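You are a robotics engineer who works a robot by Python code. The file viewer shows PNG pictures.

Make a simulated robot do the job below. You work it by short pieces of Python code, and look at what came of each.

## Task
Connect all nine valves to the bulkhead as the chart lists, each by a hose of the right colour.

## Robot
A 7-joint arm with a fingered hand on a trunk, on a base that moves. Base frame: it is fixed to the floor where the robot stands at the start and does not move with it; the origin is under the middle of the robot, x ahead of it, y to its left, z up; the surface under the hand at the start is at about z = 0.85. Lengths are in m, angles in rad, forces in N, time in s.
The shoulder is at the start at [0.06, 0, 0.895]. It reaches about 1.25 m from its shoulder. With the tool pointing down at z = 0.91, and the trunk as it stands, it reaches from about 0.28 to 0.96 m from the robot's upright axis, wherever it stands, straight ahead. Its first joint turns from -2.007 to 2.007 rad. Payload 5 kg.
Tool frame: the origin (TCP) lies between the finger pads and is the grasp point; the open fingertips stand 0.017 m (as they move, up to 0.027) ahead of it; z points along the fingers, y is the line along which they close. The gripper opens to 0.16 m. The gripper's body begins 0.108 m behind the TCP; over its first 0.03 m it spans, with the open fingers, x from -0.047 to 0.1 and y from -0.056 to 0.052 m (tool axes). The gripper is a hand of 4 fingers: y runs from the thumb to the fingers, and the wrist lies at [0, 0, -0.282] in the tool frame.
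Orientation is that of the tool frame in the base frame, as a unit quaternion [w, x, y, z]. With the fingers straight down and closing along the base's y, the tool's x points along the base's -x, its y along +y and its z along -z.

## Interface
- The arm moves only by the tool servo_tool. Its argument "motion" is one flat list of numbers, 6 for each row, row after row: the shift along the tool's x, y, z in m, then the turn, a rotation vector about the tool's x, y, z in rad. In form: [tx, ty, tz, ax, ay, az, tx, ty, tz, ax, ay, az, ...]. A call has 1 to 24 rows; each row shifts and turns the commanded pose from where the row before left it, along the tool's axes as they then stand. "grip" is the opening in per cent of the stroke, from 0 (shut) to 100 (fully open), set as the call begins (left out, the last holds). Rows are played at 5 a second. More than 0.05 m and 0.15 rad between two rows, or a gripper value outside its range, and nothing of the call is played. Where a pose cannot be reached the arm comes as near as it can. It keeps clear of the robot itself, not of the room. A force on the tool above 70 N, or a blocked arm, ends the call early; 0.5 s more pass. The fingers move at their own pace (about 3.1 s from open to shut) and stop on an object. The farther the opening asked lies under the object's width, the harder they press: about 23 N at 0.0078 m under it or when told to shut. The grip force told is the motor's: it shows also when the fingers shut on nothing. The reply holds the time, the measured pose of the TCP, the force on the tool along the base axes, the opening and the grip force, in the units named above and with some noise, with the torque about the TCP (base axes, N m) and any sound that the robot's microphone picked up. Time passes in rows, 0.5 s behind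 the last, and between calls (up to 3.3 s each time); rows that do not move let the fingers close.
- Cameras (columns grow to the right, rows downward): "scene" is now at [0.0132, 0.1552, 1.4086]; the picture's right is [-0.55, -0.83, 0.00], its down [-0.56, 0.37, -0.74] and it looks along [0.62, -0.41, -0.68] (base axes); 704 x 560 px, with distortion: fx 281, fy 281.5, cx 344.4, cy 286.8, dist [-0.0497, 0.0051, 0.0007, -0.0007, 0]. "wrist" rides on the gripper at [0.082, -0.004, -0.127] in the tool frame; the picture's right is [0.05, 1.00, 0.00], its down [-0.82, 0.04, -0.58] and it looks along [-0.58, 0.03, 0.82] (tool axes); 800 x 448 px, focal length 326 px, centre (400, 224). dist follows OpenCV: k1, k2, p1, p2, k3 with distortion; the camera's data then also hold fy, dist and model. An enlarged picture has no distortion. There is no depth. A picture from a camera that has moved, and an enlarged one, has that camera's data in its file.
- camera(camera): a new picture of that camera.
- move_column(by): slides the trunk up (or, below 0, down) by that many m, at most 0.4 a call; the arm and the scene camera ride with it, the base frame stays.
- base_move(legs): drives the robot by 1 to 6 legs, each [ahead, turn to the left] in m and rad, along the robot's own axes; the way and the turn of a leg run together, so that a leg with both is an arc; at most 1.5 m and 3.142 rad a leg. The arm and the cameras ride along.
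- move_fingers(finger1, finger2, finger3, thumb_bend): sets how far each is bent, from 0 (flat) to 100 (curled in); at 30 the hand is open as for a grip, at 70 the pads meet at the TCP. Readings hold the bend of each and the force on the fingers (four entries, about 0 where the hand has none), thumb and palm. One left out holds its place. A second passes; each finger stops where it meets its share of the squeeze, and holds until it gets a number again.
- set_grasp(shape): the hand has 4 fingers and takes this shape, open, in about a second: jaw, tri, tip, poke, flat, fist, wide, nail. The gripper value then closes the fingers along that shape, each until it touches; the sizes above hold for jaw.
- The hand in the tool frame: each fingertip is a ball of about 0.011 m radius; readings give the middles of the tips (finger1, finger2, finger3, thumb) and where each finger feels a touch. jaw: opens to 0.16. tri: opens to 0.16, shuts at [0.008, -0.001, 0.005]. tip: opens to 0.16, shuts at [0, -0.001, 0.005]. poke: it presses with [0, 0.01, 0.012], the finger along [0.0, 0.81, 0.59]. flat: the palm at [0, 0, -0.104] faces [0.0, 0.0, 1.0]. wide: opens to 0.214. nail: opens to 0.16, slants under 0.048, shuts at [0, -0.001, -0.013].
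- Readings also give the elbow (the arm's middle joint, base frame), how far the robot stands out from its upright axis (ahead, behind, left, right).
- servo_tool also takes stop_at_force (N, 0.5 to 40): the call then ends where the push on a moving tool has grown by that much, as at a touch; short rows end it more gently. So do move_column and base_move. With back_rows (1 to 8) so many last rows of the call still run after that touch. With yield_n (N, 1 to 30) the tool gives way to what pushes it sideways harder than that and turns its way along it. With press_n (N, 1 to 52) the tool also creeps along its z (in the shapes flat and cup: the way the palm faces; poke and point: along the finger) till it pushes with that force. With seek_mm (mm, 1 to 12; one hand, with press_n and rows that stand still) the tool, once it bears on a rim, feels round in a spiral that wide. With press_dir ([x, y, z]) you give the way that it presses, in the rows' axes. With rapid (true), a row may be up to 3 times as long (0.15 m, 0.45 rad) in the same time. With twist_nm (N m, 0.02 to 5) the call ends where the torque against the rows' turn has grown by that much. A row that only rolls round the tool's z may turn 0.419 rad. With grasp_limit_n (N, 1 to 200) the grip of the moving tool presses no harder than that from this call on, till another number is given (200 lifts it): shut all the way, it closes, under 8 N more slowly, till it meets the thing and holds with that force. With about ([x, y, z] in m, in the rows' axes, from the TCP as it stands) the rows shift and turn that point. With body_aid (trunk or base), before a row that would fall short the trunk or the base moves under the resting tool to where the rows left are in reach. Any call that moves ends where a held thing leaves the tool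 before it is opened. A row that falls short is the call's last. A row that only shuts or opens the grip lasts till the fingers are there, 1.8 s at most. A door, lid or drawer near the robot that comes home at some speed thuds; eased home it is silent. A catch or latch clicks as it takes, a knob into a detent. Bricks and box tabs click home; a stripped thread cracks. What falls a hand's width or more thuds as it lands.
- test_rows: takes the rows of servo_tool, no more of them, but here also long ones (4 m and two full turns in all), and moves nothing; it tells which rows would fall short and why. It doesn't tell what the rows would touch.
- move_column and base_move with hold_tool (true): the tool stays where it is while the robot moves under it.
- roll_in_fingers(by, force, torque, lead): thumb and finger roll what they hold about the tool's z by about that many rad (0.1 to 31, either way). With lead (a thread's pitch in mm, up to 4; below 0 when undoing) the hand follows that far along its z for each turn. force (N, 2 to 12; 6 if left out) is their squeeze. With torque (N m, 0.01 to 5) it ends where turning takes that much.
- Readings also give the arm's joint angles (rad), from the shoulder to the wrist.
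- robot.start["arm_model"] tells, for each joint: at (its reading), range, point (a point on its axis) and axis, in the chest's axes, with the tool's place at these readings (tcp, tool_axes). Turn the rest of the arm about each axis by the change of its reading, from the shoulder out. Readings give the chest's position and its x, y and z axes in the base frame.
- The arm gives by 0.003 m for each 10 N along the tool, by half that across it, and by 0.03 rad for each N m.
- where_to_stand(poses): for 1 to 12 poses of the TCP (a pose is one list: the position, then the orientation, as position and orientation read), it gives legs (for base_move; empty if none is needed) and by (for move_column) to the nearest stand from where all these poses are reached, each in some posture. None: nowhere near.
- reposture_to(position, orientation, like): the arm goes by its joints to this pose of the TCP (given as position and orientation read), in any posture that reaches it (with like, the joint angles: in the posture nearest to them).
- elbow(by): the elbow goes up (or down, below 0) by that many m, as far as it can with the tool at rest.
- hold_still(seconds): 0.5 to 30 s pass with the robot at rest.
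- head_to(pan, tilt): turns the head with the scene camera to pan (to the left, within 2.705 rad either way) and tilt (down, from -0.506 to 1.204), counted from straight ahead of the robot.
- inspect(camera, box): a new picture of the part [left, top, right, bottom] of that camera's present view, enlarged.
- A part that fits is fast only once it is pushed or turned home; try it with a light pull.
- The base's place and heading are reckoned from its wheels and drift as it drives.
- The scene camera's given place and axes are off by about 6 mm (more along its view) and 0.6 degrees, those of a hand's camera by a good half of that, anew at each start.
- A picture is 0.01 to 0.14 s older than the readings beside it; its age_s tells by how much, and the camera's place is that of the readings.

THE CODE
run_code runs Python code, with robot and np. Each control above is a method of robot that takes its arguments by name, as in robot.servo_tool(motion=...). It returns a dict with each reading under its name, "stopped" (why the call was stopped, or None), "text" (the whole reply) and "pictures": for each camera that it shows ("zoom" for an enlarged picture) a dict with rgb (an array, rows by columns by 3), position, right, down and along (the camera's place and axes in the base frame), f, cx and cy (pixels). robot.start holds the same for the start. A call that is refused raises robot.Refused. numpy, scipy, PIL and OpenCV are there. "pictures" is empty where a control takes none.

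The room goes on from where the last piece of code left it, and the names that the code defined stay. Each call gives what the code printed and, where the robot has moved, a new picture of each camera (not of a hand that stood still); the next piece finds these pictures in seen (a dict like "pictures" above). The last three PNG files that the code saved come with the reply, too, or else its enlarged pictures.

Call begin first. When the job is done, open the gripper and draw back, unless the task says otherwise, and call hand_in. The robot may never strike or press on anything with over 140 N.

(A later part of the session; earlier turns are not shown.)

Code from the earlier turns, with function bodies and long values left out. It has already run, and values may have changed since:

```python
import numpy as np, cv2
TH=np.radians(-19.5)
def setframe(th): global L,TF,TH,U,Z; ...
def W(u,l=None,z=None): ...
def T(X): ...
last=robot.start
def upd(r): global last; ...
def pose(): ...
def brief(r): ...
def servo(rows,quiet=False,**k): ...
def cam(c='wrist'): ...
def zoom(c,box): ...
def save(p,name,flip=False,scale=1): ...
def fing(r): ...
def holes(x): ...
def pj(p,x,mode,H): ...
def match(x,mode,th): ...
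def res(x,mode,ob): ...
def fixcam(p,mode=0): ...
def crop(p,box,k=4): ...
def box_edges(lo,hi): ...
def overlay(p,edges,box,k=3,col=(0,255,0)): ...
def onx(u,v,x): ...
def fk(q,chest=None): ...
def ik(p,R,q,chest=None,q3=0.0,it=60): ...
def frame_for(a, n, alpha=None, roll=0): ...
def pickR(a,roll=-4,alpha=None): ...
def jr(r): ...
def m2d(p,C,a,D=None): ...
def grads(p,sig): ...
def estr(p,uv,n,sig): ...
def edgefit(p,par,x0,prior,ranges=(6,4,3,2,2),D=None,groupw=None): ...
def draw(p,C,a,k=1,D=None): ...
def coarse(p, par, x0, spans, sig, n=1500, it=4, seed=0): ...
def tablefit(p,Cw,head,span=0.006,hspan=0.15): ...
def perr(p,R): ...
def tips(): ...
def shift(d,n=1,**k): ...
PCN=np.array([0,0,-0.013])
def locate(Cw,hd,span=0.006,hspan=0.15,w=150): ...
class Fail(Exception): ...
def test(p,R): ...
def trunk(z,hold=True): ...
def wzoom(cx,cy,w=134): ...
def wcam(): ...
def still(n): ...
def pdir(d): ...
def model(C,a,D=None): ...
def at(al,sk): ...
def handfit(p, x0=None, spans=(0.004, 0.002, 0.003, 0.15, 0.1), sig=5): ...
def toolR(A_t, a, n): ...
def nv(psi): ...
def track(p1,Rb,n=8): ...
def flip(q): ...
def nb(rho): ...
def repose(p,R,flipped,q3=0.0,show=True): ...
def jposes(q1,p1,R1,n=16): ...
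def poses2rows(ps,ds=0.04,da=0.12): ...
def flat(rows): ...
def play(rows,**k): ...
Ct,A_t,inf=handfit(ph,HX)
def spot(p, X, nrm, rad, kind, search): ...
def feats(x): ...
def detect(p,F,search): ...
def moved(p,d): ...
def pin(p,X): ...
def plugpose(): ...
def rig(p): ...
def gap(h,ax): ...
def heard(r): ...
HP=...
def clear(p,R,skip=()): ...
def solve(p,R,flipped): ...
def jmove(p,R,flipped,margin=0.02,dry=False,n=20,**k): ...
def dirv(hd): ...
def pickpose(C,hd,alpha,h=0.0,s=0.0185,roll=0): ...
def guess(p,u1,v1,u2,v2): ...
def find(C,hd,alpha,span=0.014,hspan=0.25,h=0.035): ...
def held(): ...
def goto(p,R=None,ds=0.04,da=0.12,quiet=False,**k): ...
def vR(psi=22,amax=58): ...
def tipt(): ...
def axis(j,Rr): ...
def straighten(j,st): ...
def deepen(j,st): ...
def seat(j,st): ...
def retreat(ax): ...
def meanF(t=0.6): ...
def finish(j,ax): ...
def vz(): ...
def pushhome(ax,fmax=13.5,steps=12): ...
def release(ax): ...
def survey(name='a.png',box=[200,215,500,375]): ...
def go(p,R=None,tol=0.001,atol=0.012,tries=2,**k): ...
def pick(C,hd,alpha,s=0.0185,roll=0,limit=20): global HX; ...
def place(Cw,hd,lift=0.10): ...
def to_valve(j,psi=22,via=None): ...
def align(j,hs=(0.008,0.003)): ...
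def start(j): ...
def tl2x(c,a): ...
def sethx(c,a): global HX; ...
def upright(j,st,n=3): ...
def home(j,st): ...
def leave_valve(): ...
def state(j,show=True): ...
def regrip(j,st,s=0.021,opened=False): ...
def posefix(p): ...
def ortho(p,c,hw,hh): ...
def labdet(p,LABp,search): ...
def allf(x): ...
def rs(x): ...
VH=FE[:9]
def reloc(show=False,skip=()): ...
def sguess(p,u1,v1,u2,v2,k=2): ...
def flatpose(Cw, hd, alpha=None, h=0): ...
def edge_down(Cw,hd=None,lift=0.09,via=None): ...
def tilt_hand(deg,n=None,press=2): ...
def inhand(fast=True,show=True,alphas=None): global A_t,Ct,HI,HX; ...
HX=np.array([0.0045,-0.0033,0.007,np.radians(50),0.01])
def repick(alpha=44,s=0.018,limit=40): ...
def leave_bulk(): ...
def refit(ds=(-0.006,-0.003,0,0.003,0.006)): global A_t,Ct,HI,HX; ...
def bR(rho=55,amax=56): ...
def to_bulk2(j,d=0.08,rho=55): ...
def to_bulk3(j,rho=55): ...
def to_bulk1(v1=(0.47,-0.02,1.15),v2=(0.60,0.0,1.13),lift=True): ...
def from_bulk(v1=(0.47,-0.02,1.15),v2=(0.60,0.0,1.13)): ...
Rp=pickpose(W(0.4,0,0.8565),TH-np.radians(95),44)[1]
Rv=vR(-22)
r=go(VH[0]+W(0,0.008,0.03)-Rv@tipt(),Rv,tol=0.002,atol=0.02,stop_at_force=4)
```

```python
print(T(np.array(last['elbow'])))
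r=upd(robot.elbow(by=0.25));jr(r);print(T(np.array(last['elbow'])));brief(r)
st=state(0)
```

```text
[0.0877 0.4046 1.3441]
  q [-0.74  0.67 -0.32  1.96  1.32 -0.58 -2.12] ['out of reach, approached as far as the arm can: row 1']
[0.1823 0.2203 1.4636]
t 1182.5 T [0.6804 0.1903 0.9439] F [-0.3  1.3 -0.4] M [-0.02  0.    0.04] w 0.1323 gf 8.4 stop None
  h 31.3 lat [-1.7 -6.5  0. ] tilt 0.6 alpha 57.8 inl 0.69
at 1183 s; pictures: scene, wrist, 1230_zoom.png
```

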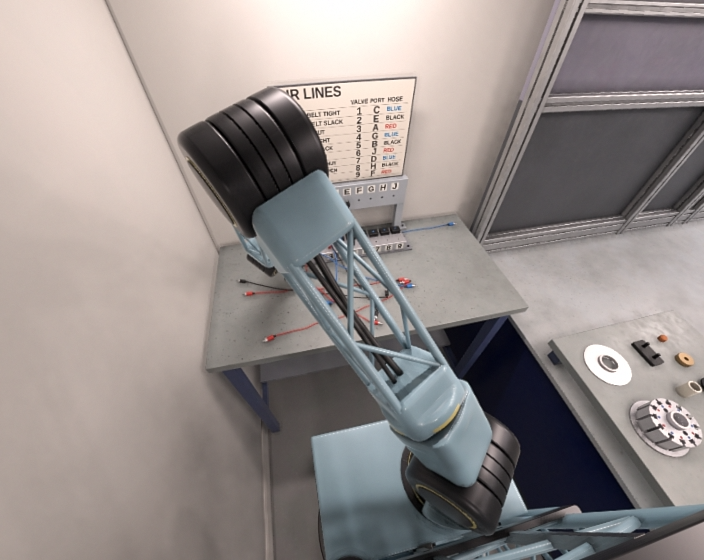

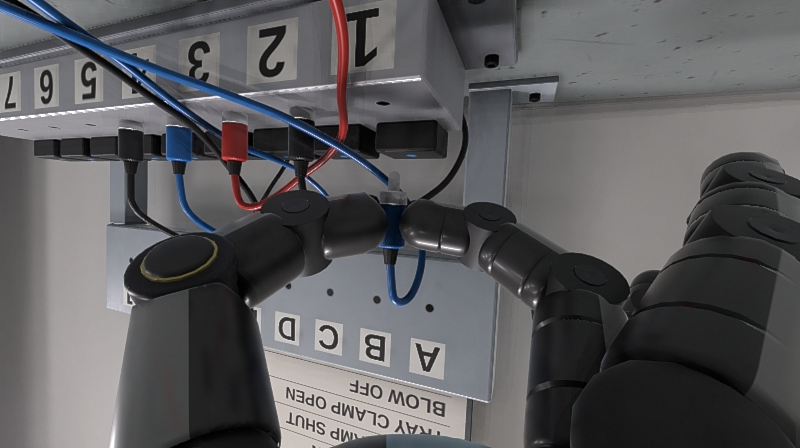

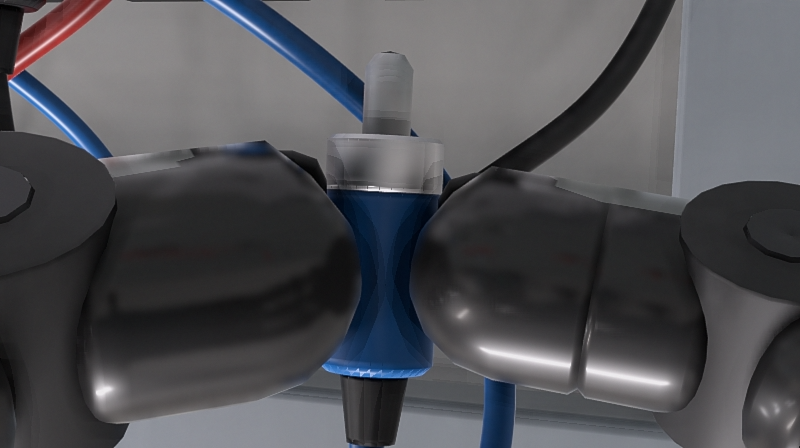

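```python
def elb(th=0.55):
    if abs(last['joint angles'][2])>th:
        r=upd(robot.elbow(by=0.2));print('elbow',np.round(r['joint angles'],2))
r=shift((st['h']-0.016)*st['ax'],3,stop_at_force=3,quiet=True);st=state(0)
r=shift(0.9*st['lat']+(st['h']-0.008)*st['ax'],3,stop_at_force=3,quiet=True);st=state(0);brief(r)
save(wzoom(380,180,300),'a.png',True)
```

```text
h 16.3 lat [-2.1 -7.   0. ] tilt 0.5 alpha 58.2 inl 0.72
  h 9.2 lat [-0.9 -0.6  0. ] tilt 0.5 alpha 58.1 inl 0.70
t 1185.6 T [0.6801 0.1834 0.9217] F [-0.1 -0.4 -0.1] M [-0.01 -0.    0.01] w 0.1323 gf 8.2 stop None
at 1186 s; pictures: scene, wrist, a.png
```

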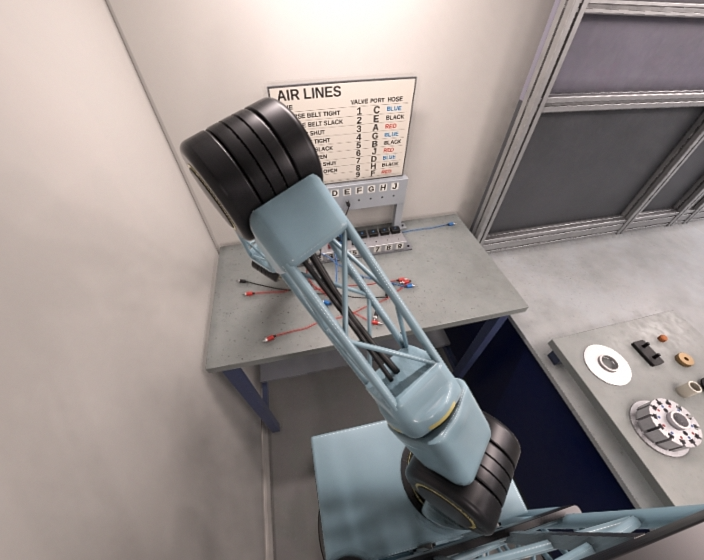

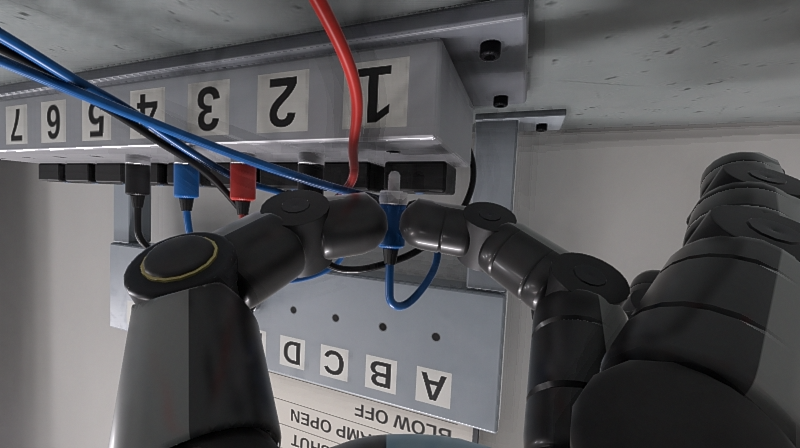

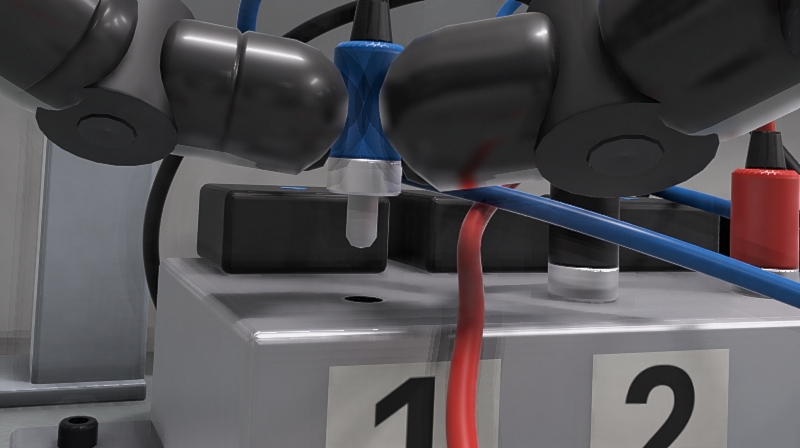

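```python
st=start(0);brief(last)
save(wzoom(390,195,260),'b.png',True)
```

```text
h 9.2 lat [-0.9 -0.7  0. ] tilt 0.5 alpha 58.1 inl 0.73
  h 6.8 lat [ 0.2 -0.4 -0. ] tilt 0.5 alpha 58.4 inl 0.76
  h 3.4 lat [-0.3  0.5  0. ] tilt 1.0 alpha 57.5 inl 0.77
  h -1.8 lat [ 0.9 -0.4 -0. ] tilt 2.3 alpha 60.1 inl 0.74
  h -2.0 lat [ 0.7 -0.3 -0. ] tilt 1.5 alpha 57.8 inl 0.70
   F [ 0.  -0.4  1.3] slip 0.1
  h -2.2 lat [ 0.5 -0.3 -0. ] tilt 3.1 alpha 55.3 inl 0.70
   F [ 0.1 -0.2  3.1] slip 0.6
  h -2.7 lat [-0.5  0.1  0. ] tilt 1.6 alpha 56.7 inl 0.62
   F [-0.5 -0.8  4.1] slip 1.6
t 1198.4 T [0.6794 0.1827 0.9068] F [-1.2 -0.   3.5] M [-0.04  0.02  0.  ] w 0.1318 gf 9.1 stop None
at 1198 s; pictures: scene, wrist, a.png, b.png
```

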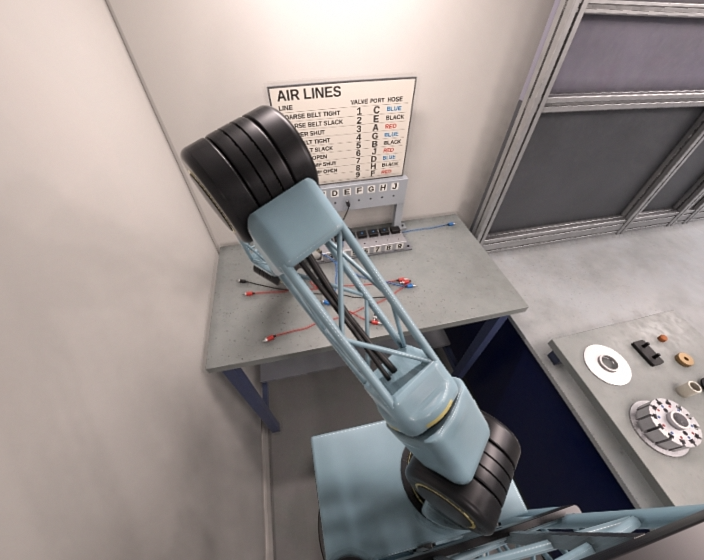

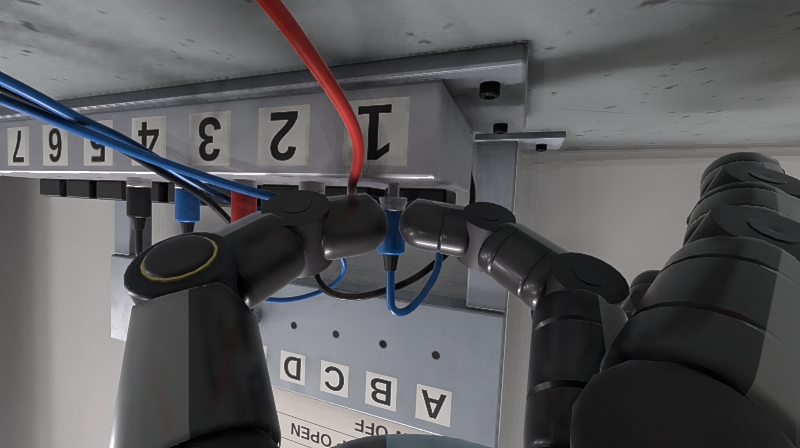

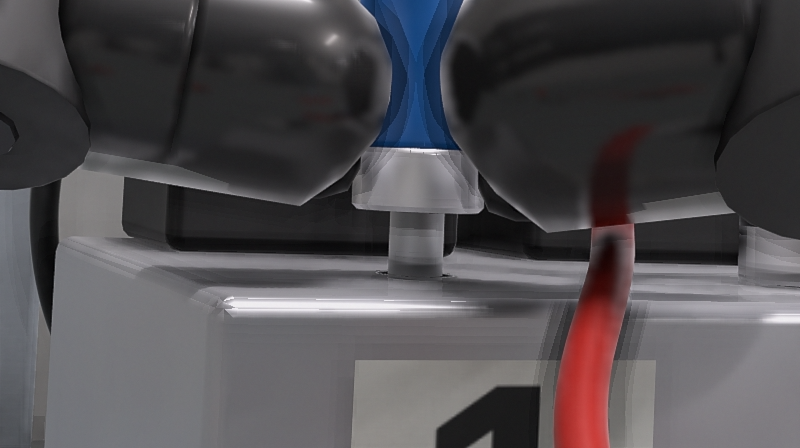

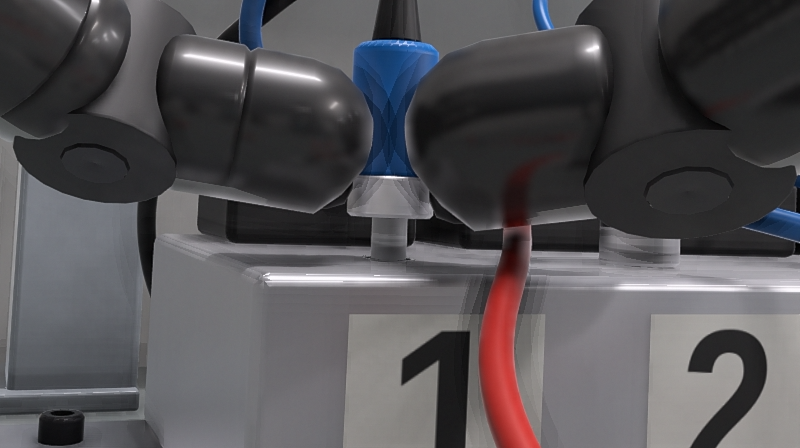

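```python
st=regrip(0,st)
save(wzoom(390,195,260),'b.png',True)
```

```text
h -2.4 lat [-0.  -0.1  0. ] tilt 8.7 alpha 50.9 inl 0.87
  h -2.1 lat [ 0.1 -0.4 -0. ] tilt 9.5 alpha 49.9 inl 0.87
   [0.1, 19.8, 0.0, 0.1, 20.2, 0.1] [None, [-0.0002, 0.0056, -0.013], None, [0.0014, -0.0073, -0.0128]] [0.4 0.  4. ]
  h -1.8 lat [ 0.2 -0.2 -0. ] tilt 11.4 alpha 47.4 inl 0.81
at 1207 s; pictures: scene, wrist, b.png
```

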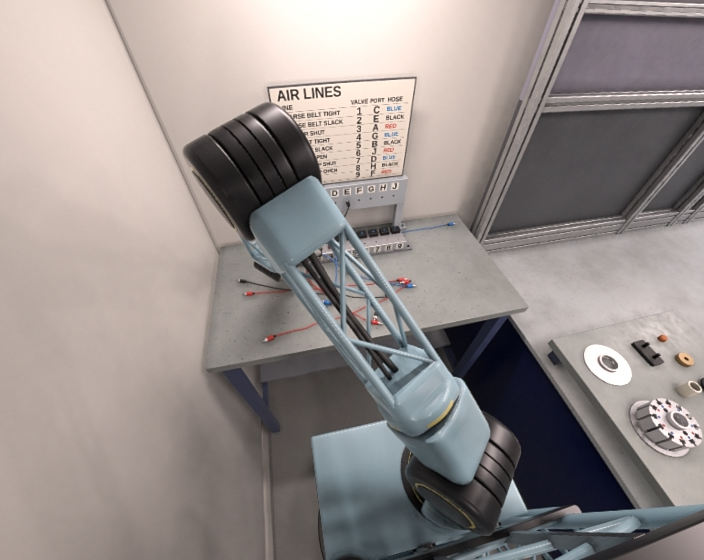

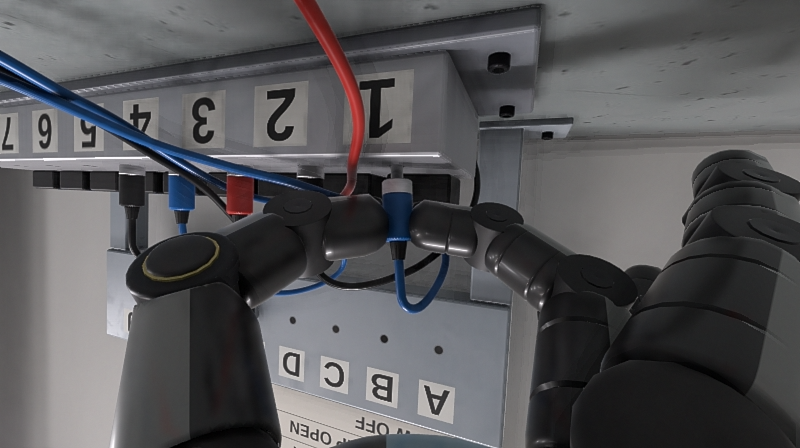

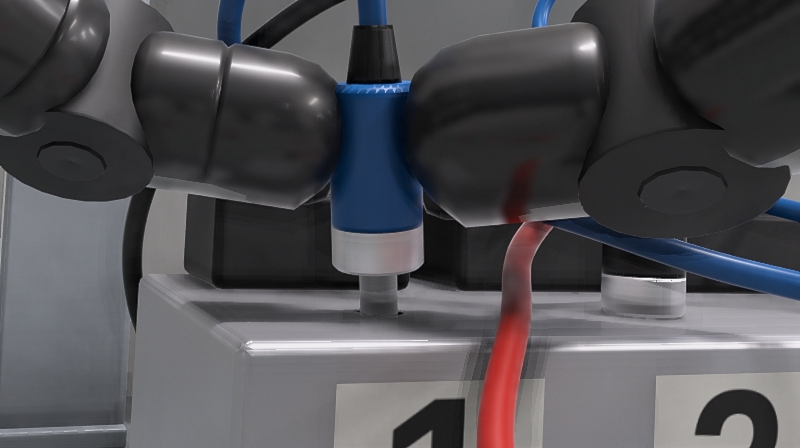

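```python
def straighten(j,st):
    rv=np.cross(st['a'],st['ax']);rv*=np.arcsin(np.linalg.norm(rv))/np.linalg.norm(rv)
    R=pose()[1];n=max(3,int(np.degrees(np.linalg.norm(rv))/2))
    r=servo([[0,0,0]+list(R.T@rv/n)]*n,about=[float(x) for x in tipt()],quiet=True,stop_at_force=8)
    print('   F',T(r['ft_force']).round(1),r['stopped']);return state(j)
st=straighten(0,st)
save(wzoom(390,195,260),'b.png',True)
```

```text
F [ 0.3 -0.8  3. ] None
  h -2.8 lat [-0.2  0.1  0. ] tilt 1.1 alpha 46.5 inl 0.72
at 1209 s; pictures: scene, wrist, b.png
```

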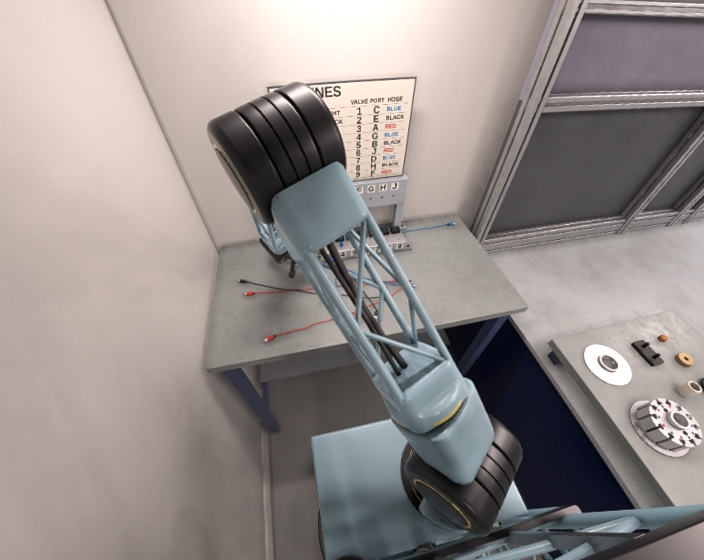

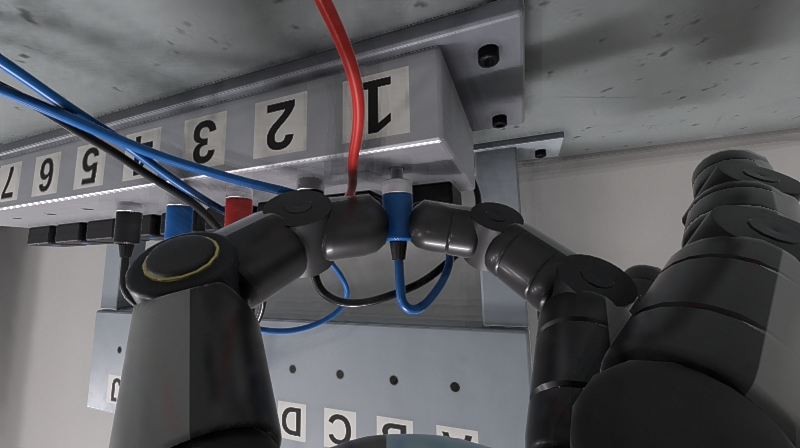

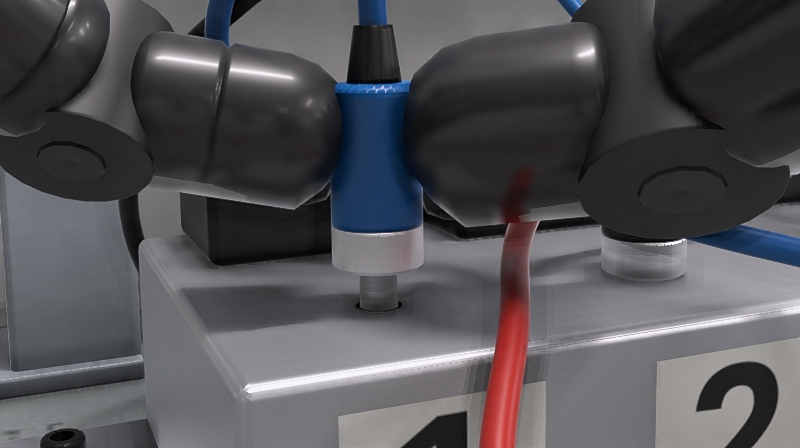

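```python
home(0,st);leave_valve();elb()
```

```text
push [ 1.1 -0.8  7.1] [];   push [ 0.7 -0.7  9.9] [];   push [ 1.3 -0.7 11.4] [];   push [ 0.5 -1.1  8.7] ['heard: snap'];   push [ 1.4 -0.9 15.8] [];
  h -9.0 lat [ 0.2 -0.2 -0. ] tilt 1.2 alpha 46.7 inl 0.68
t 1222.2 T [0.6236 0.2001 0.971 ] F [ 0.7 -0.6  0.4] M [-0.01 -0.   -0.01] w 0.0185 gf 0.2 stop None
[]
at 1224 s; pictures: scene, wrist, a.png
```

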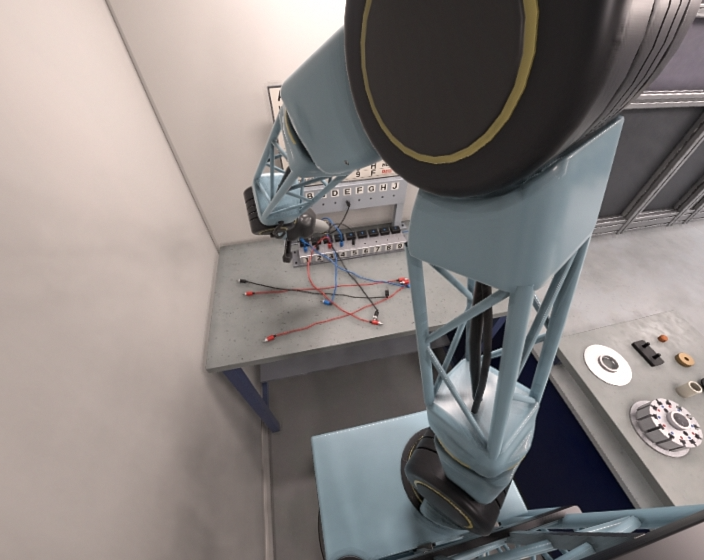

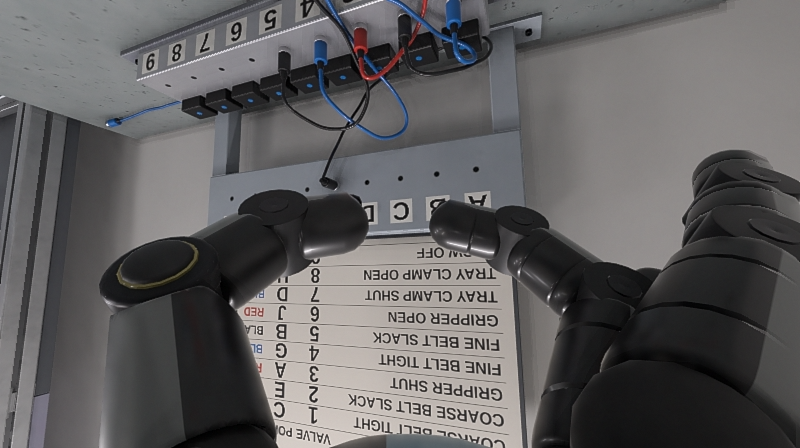

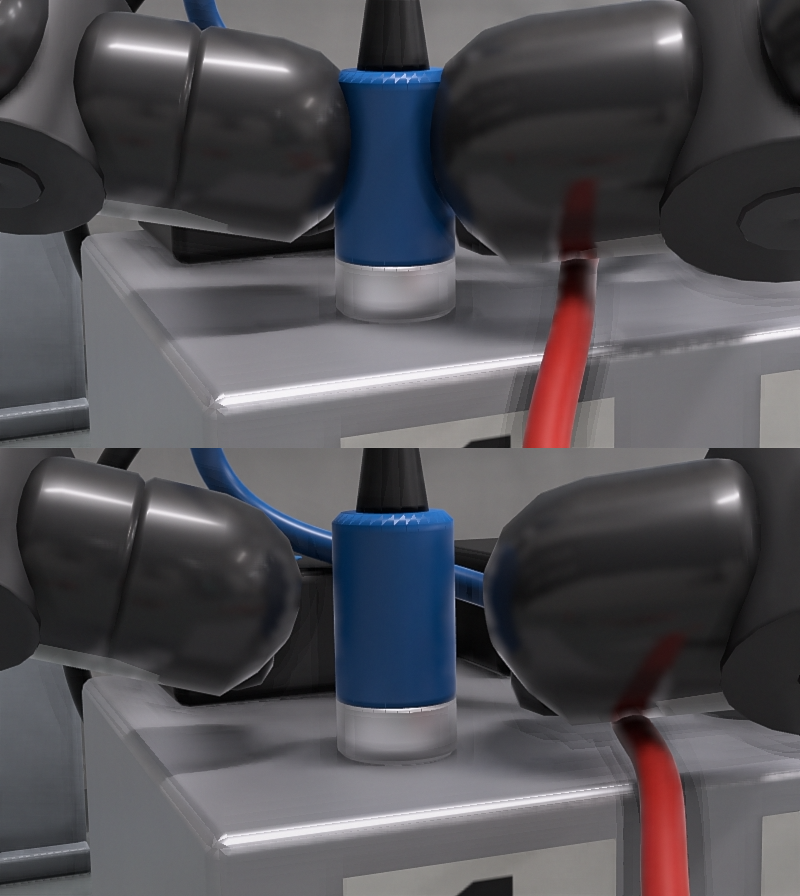

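```python
def aside():
    r=jmove(*pickpose(W(0.42,-0.45,0.8565),TH-np.radians(110),46,0.22),False,margin=0.04);jr(r)
jr(last);aside()
sv=survey('a.png')
p=zoom('scene',[280,215,440,335]);save(p,'b.png',scale=2)
```

```text
q [-0.67  0.2  -0.2   2.13  1.89 -0.57 -2.78] []
  q [-0.07  0.48 -0.64  1.85 -0.64  0.88 -2.87] []
at 1233 s; pictures: scene, wrist, a.png, b.png
```

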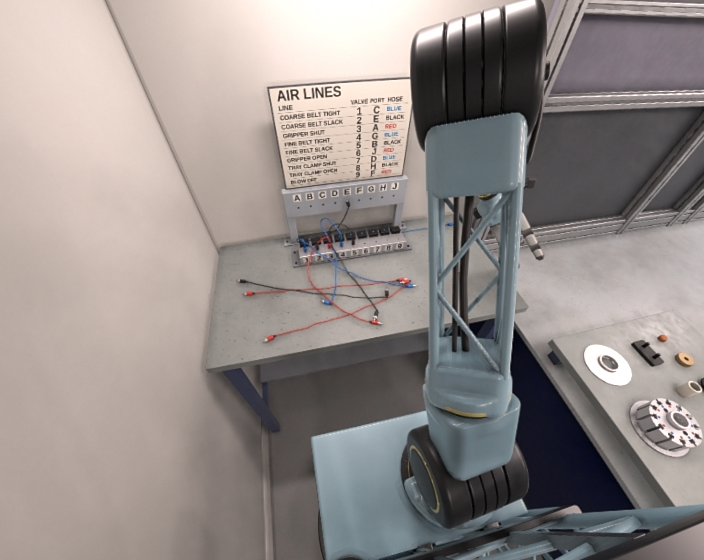

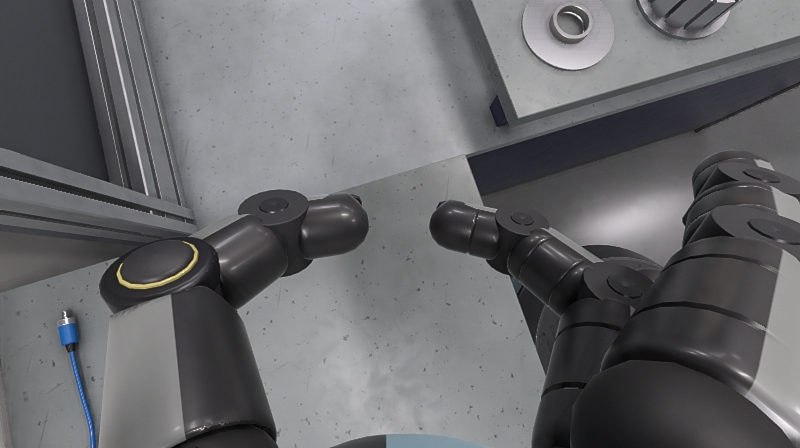

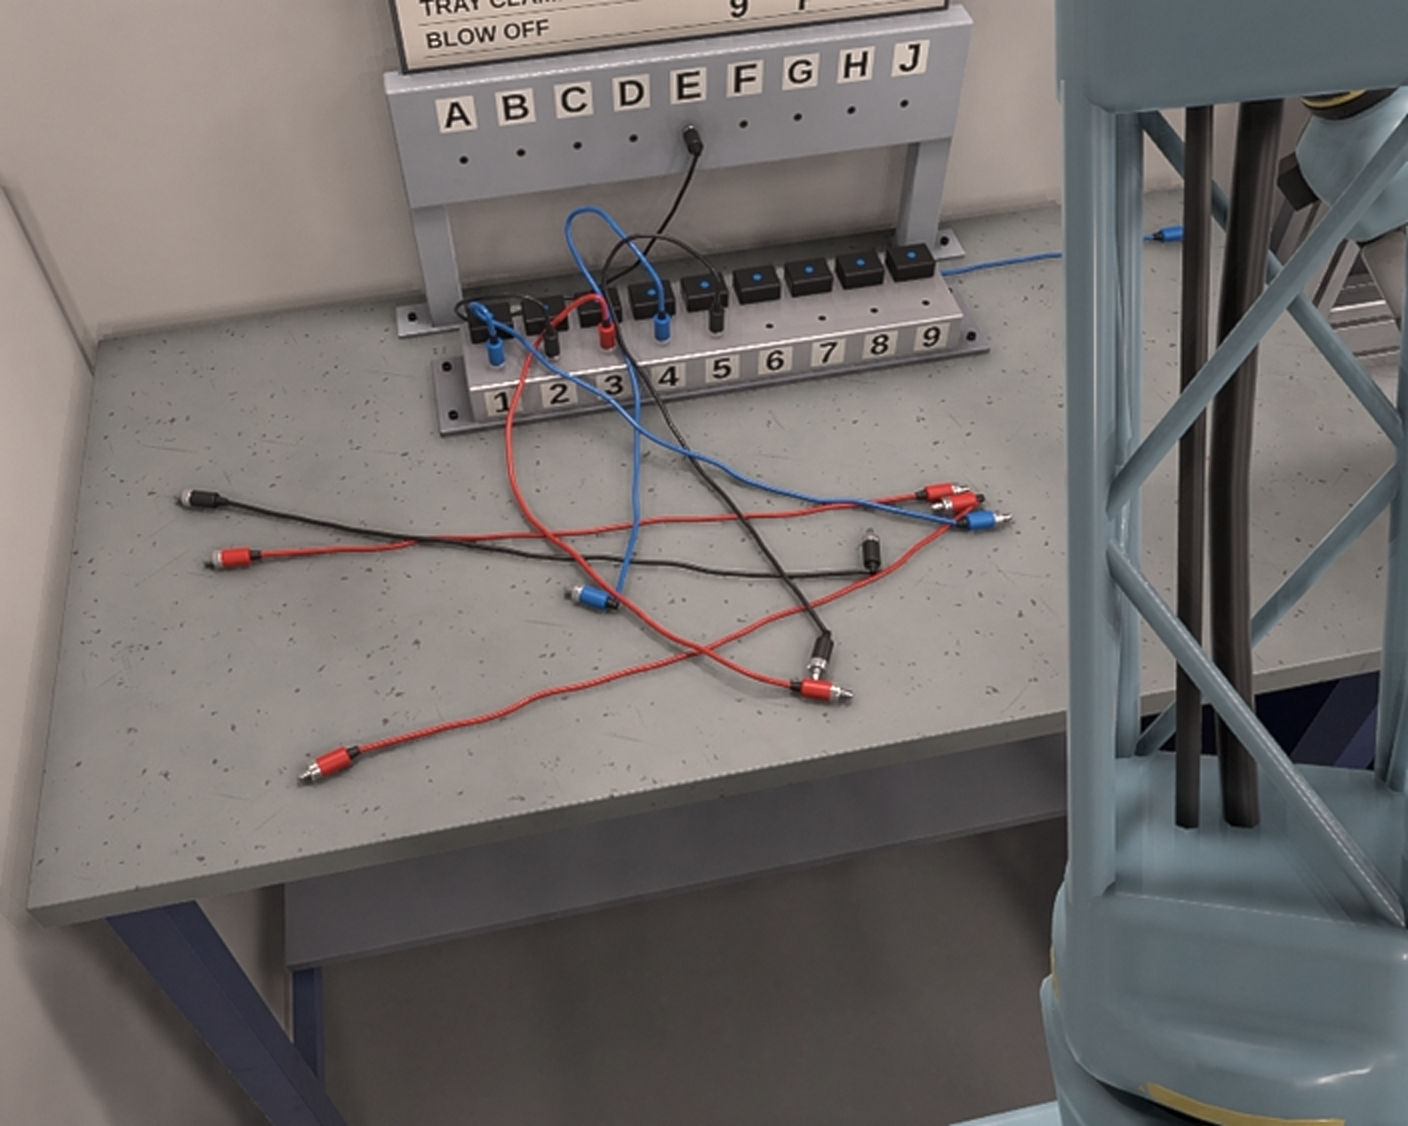

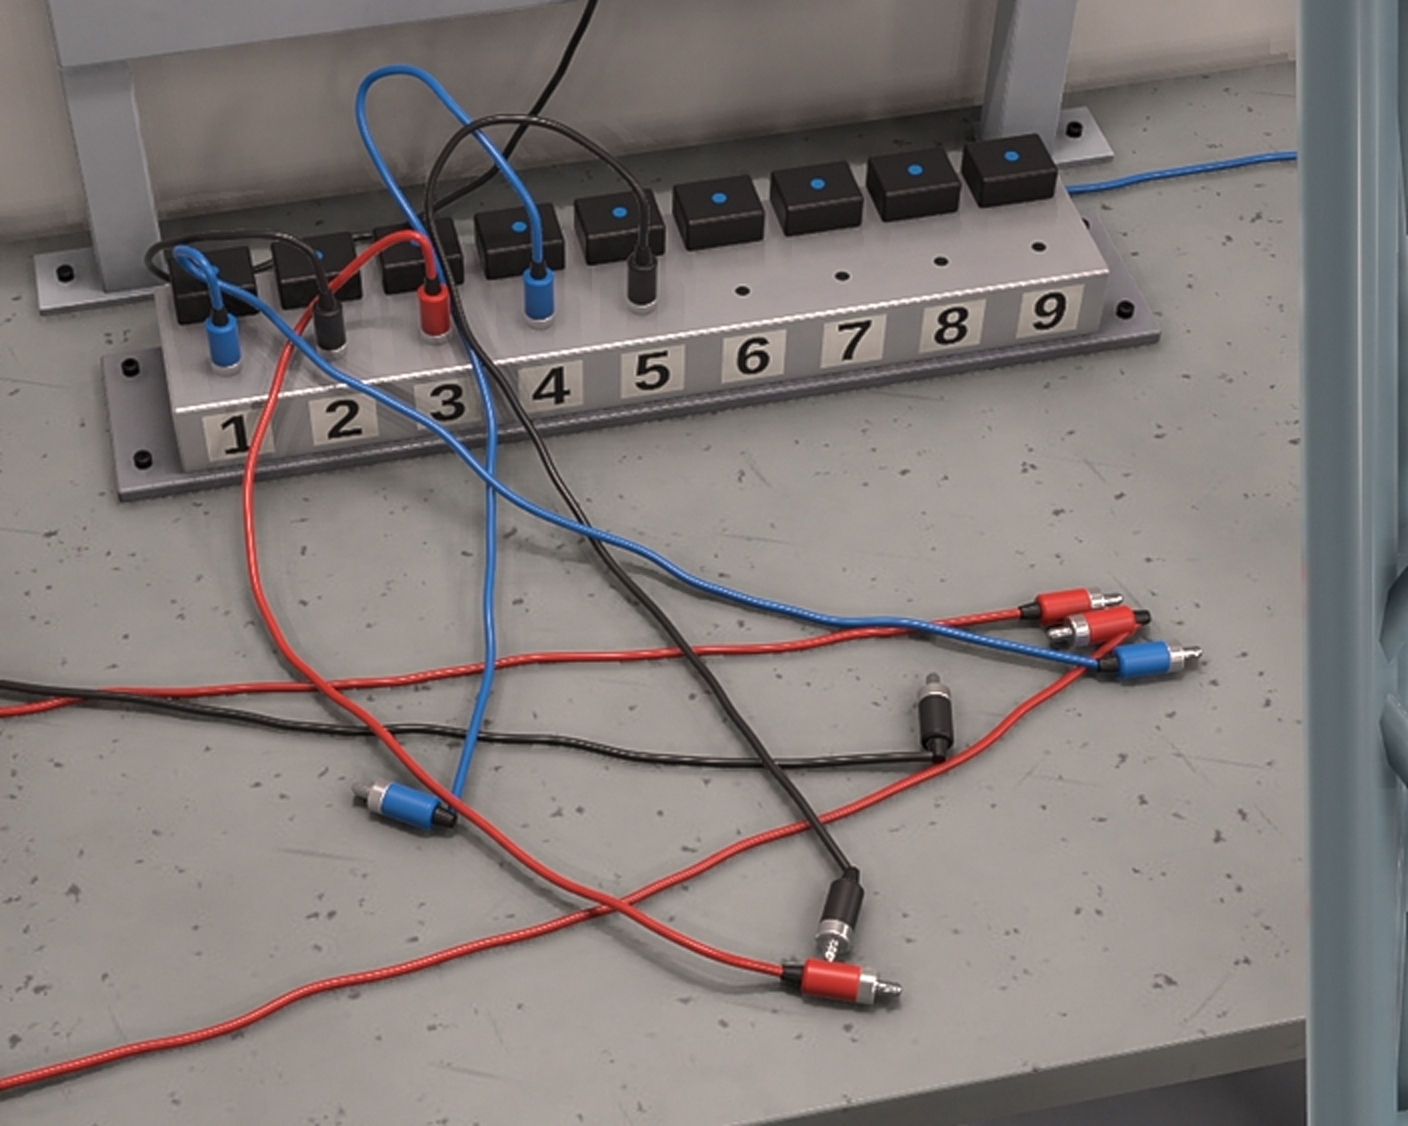

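```python
C,hd=sguess(sv,1001,519,968,521)
for al in (76,-76):print(solve(*pickpose(C,hd,al,0.0),False).round(2))
elb()
p,R=pickpose(C,hd,76,0.10)
r=jmove(p,R,False,margin=0.04);jr(r)
C,hd=find(C,hd,76,0.016,0.3,h=0.05)
```

```text
guess [ 0.4713 -0.1843  0.8565] -97
[ 0.18  0.54  0.    2.06 -0.47  0.57 -2.8 ]
[ 0.18  0.55 -0.    2.05 -0.46  0.57  0.34]
elbow [ 0.33  0.41 -0.11  1.85 -0.89  1.02 -2.69]
  q [ 0.33  0.39  0.18  2.03 -0.46  0.76 -2.84] []
found [ 0.4713 -0.1748  0.8592] -92.4 0.91
at 1241 s; pictures: scene, wrist, a.png
```

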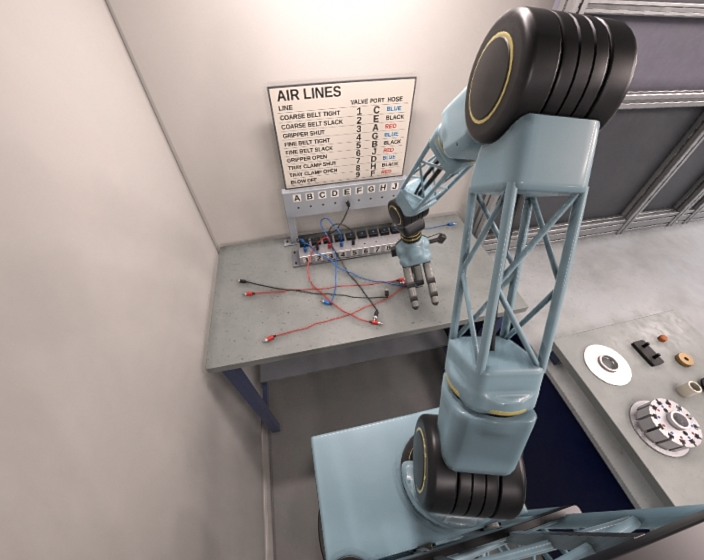

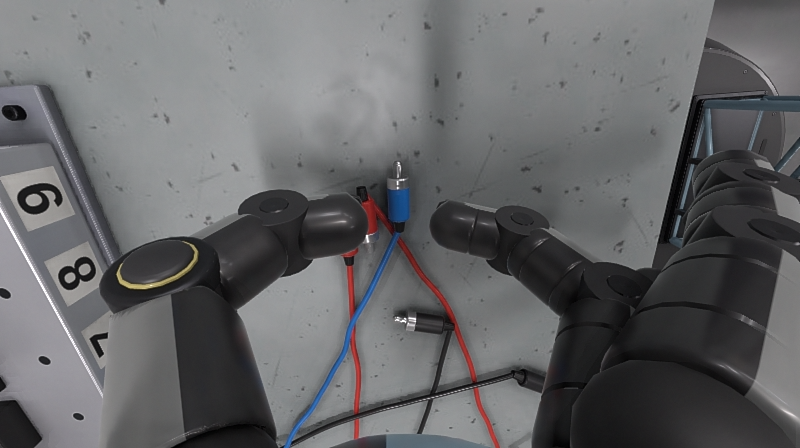

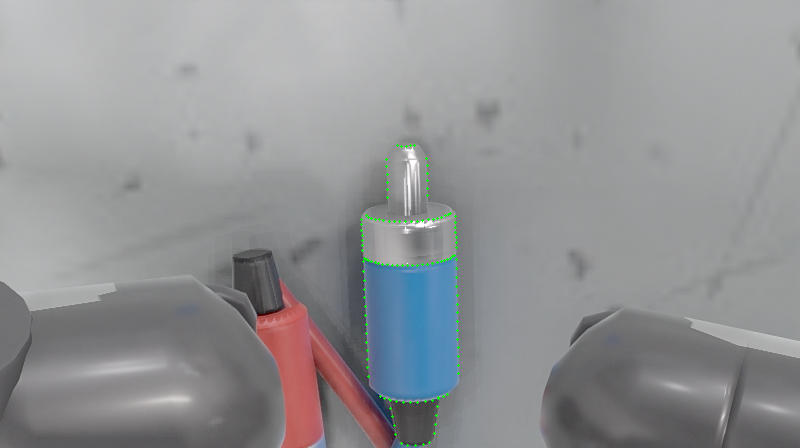

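```python
def plough(C,hd,s0,s1,alpha=76,side=0.0,h=0.001):
    n=np.cross(Z,dirv(hd))*side
    go(*pickpose(C+n,hd,alpha,0.02,s0,-1),tol=0.002,atol=0.02)
    goto(*pickpose(C+n,hd,alpha,0.008,s0,-1),quiet=True,ds=0.004,stop_at_force=3)
    r=shift(-0.015*Z,10,stop_at_force=2,quiet=True);print(tips()[:,2],r['finger forces'])
    shift((h+0.001)*Z,1,quiet=True)
    r=shift(-(s1-s0)*dirv(hd),10,stop_at_force=3,quiet=True);brief(r);print(r['finger forces'])
plough(C,hd,-0.013,0.024)
```

```text
[0.8749 0.8626 0.8599 0.8637] [0.1, 0.1, 0.4, 0.0, 0.1, 0.0]
t 1248.1 T [ 0.4704 -0.1557  0.8523] F [ 0.4 -0.2  0.7] M [-0.   -0.05 -0.03] w 0.0251 gf 0.0 stop None
[0.1, 0.0, 0.1, 0.1, 0.9, 0.0]
at 1248 s; pictures: scene, wrist
```

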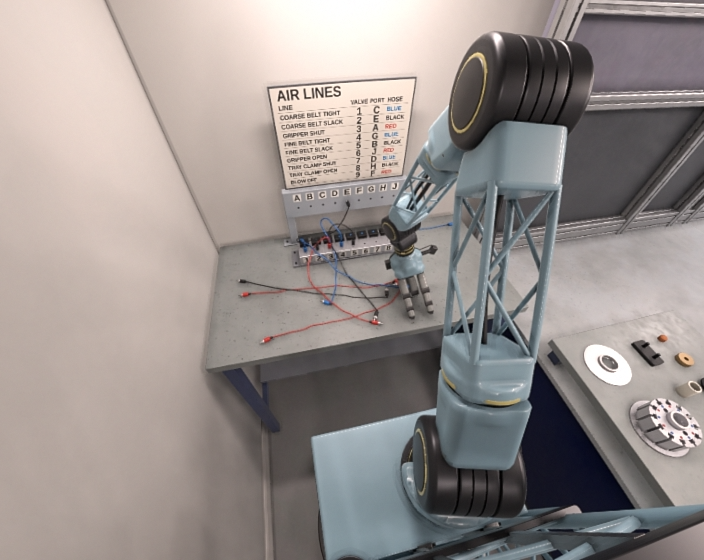

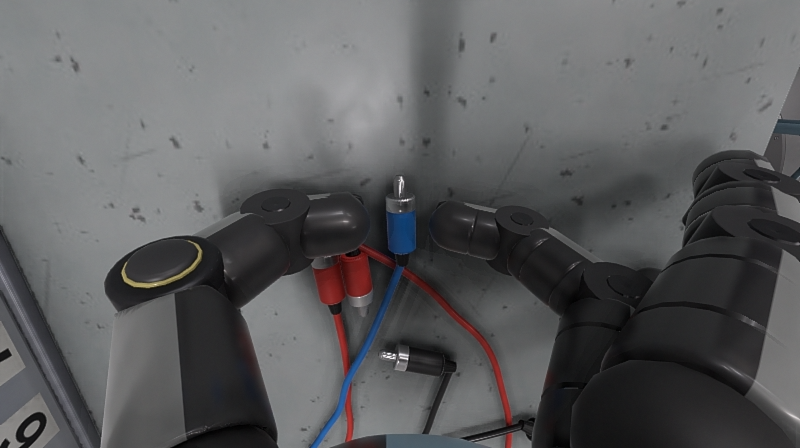

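```python
def closelift(C,hd,limit=40):
    r=servo(still(6),grip=0,grasp_limit_n=5,press_n=3,press_dir=pdir(-Z),quiet=True);fing(r)
    sethx(C,dirv(hd))
    r=shift(0.02*Z,5,quiet=True)
    if r['stopped'] or not held():fing(r);raise Fail('not held %s'%r['stopped'])
    r=shift(0.02*Z,3,quiet=True)
    r=servo(still(5),grip=0,grasp_limit_n=limit,quiet=True)
    r=upd(robot.move_fingers(finger1=0,finger3=0));fing(r)
    if not held():raise Fail('lost')
pw=rig(cam());C,hd=guess(pw,401,198,402,252)
C,hd,inf=locate(C,hd,0.006,0.15,190);print(T(C),np.degrees(hd-TH),inf['inl'])
p0,R=pose();d=C-0.014*dirv(hd)-(p0+R@(PCN+[0,-0.002,0]));d[2]=0;print(T(d))
shift(d,2,quiet=True)
closelift(C,hd)
HX[1]=-0.003;Ct,A_t=Ct,A_t
inf=inhand(False);save(inf['im'],'b.png')
```

```text
[ 0.4711 -0.1648  0.8592] -87.67800847544159 0.8846153846153846
[-0.0022  0.002   0.    ]
[23.0, 74.0, 8.0, 58.0] [[0.0297, 0.1, 0.0015], [-0.0002, 0.0114, -0.0114], [-0.0303, 0.1168, -0.0076], [0.0, -0.0181, -0.0137]] 0.0052 [0.0, 3.7, 4.8, 0.0, 3.6, 0.0] 5.2
[4.0, 74.0, 5.0, 59.0] [[0.0305, 0.123, -0.0127], [-0.0002, 0.0114, -0.0114], [-0.0303, 0.1197, -0.0105], [0.0004, -0.0164, -0.0135]] 0.1285 [0.0, 9.4, 0.0, 0.1, 9.2, 0.0] 8.4
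hand [ 1.67 -3.75  9.23] [78.2  0.6] 0.56
at 1260 s; pictures: scene, wrist, b.png
```

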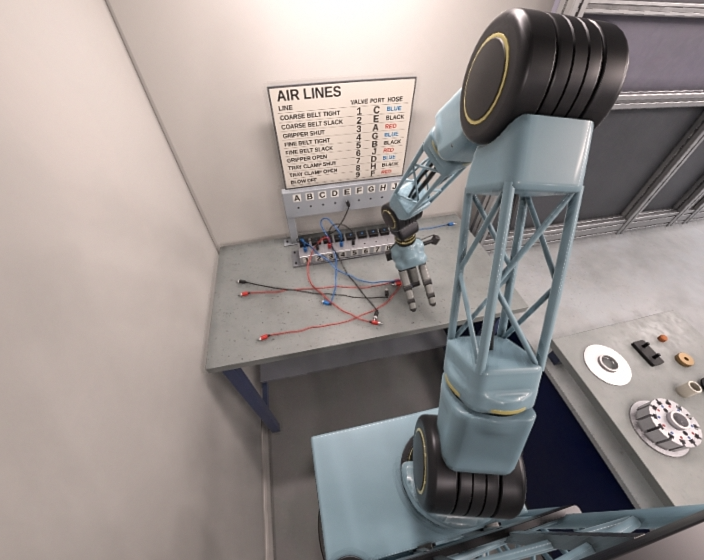

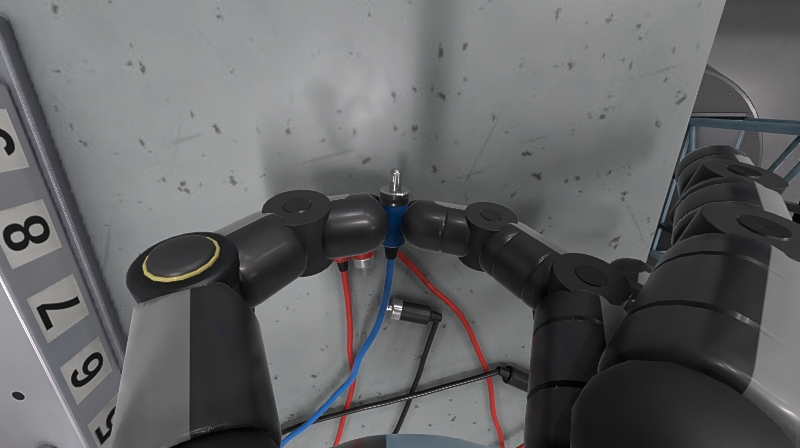

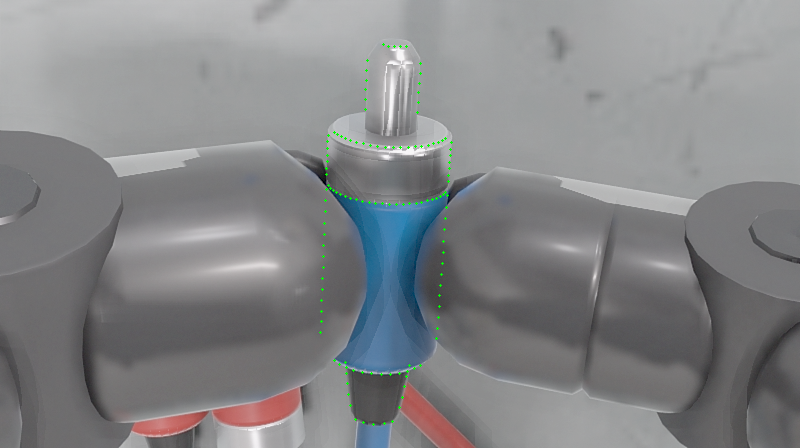

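```python
edge_down(W(0.352,-0.115,0),TH-np.radians(115),lift=0.06);jr(last)
save(rig(cam()),'c.png')
C,hd=repick(44)
```

```text
down at [ 0.3527 -0.1137  0.8584] True [0.0, 9.5, 0.0, 0.0, 9.5, 0.1] [0.8756 0.8656 0.8612 0.8676]
  q [ 0.22  0.42  0.13  2.33 -0.5   0.53 -2.37] []
lies at [ 0.3499 -0.1145  0.8597] -138.7 0.8
touch: tips z [0.8984 0.8715 0.8557 0.8713] [0.0, 0.0, 5.5, 0.0, 0.1, 0.0]
Traceback (most recent call last):
  File "code142", line 4, in <module>
    C,hd=repick(44)
         ~~~~~~^^^^
  File "code90", line 9, in repick
    return pick(C,hd,alpha,s=s,limit=limit)
  File "code72", line 21, in pick
    save(rig(cam()),'b.png');raise Fail('tips high')
                             ^^^^^^^^^^^^^^^^^^^^^^^
Fail: tips high
at 1278 s; pictures: scene, wrist, c.png, a.png, b.png
```

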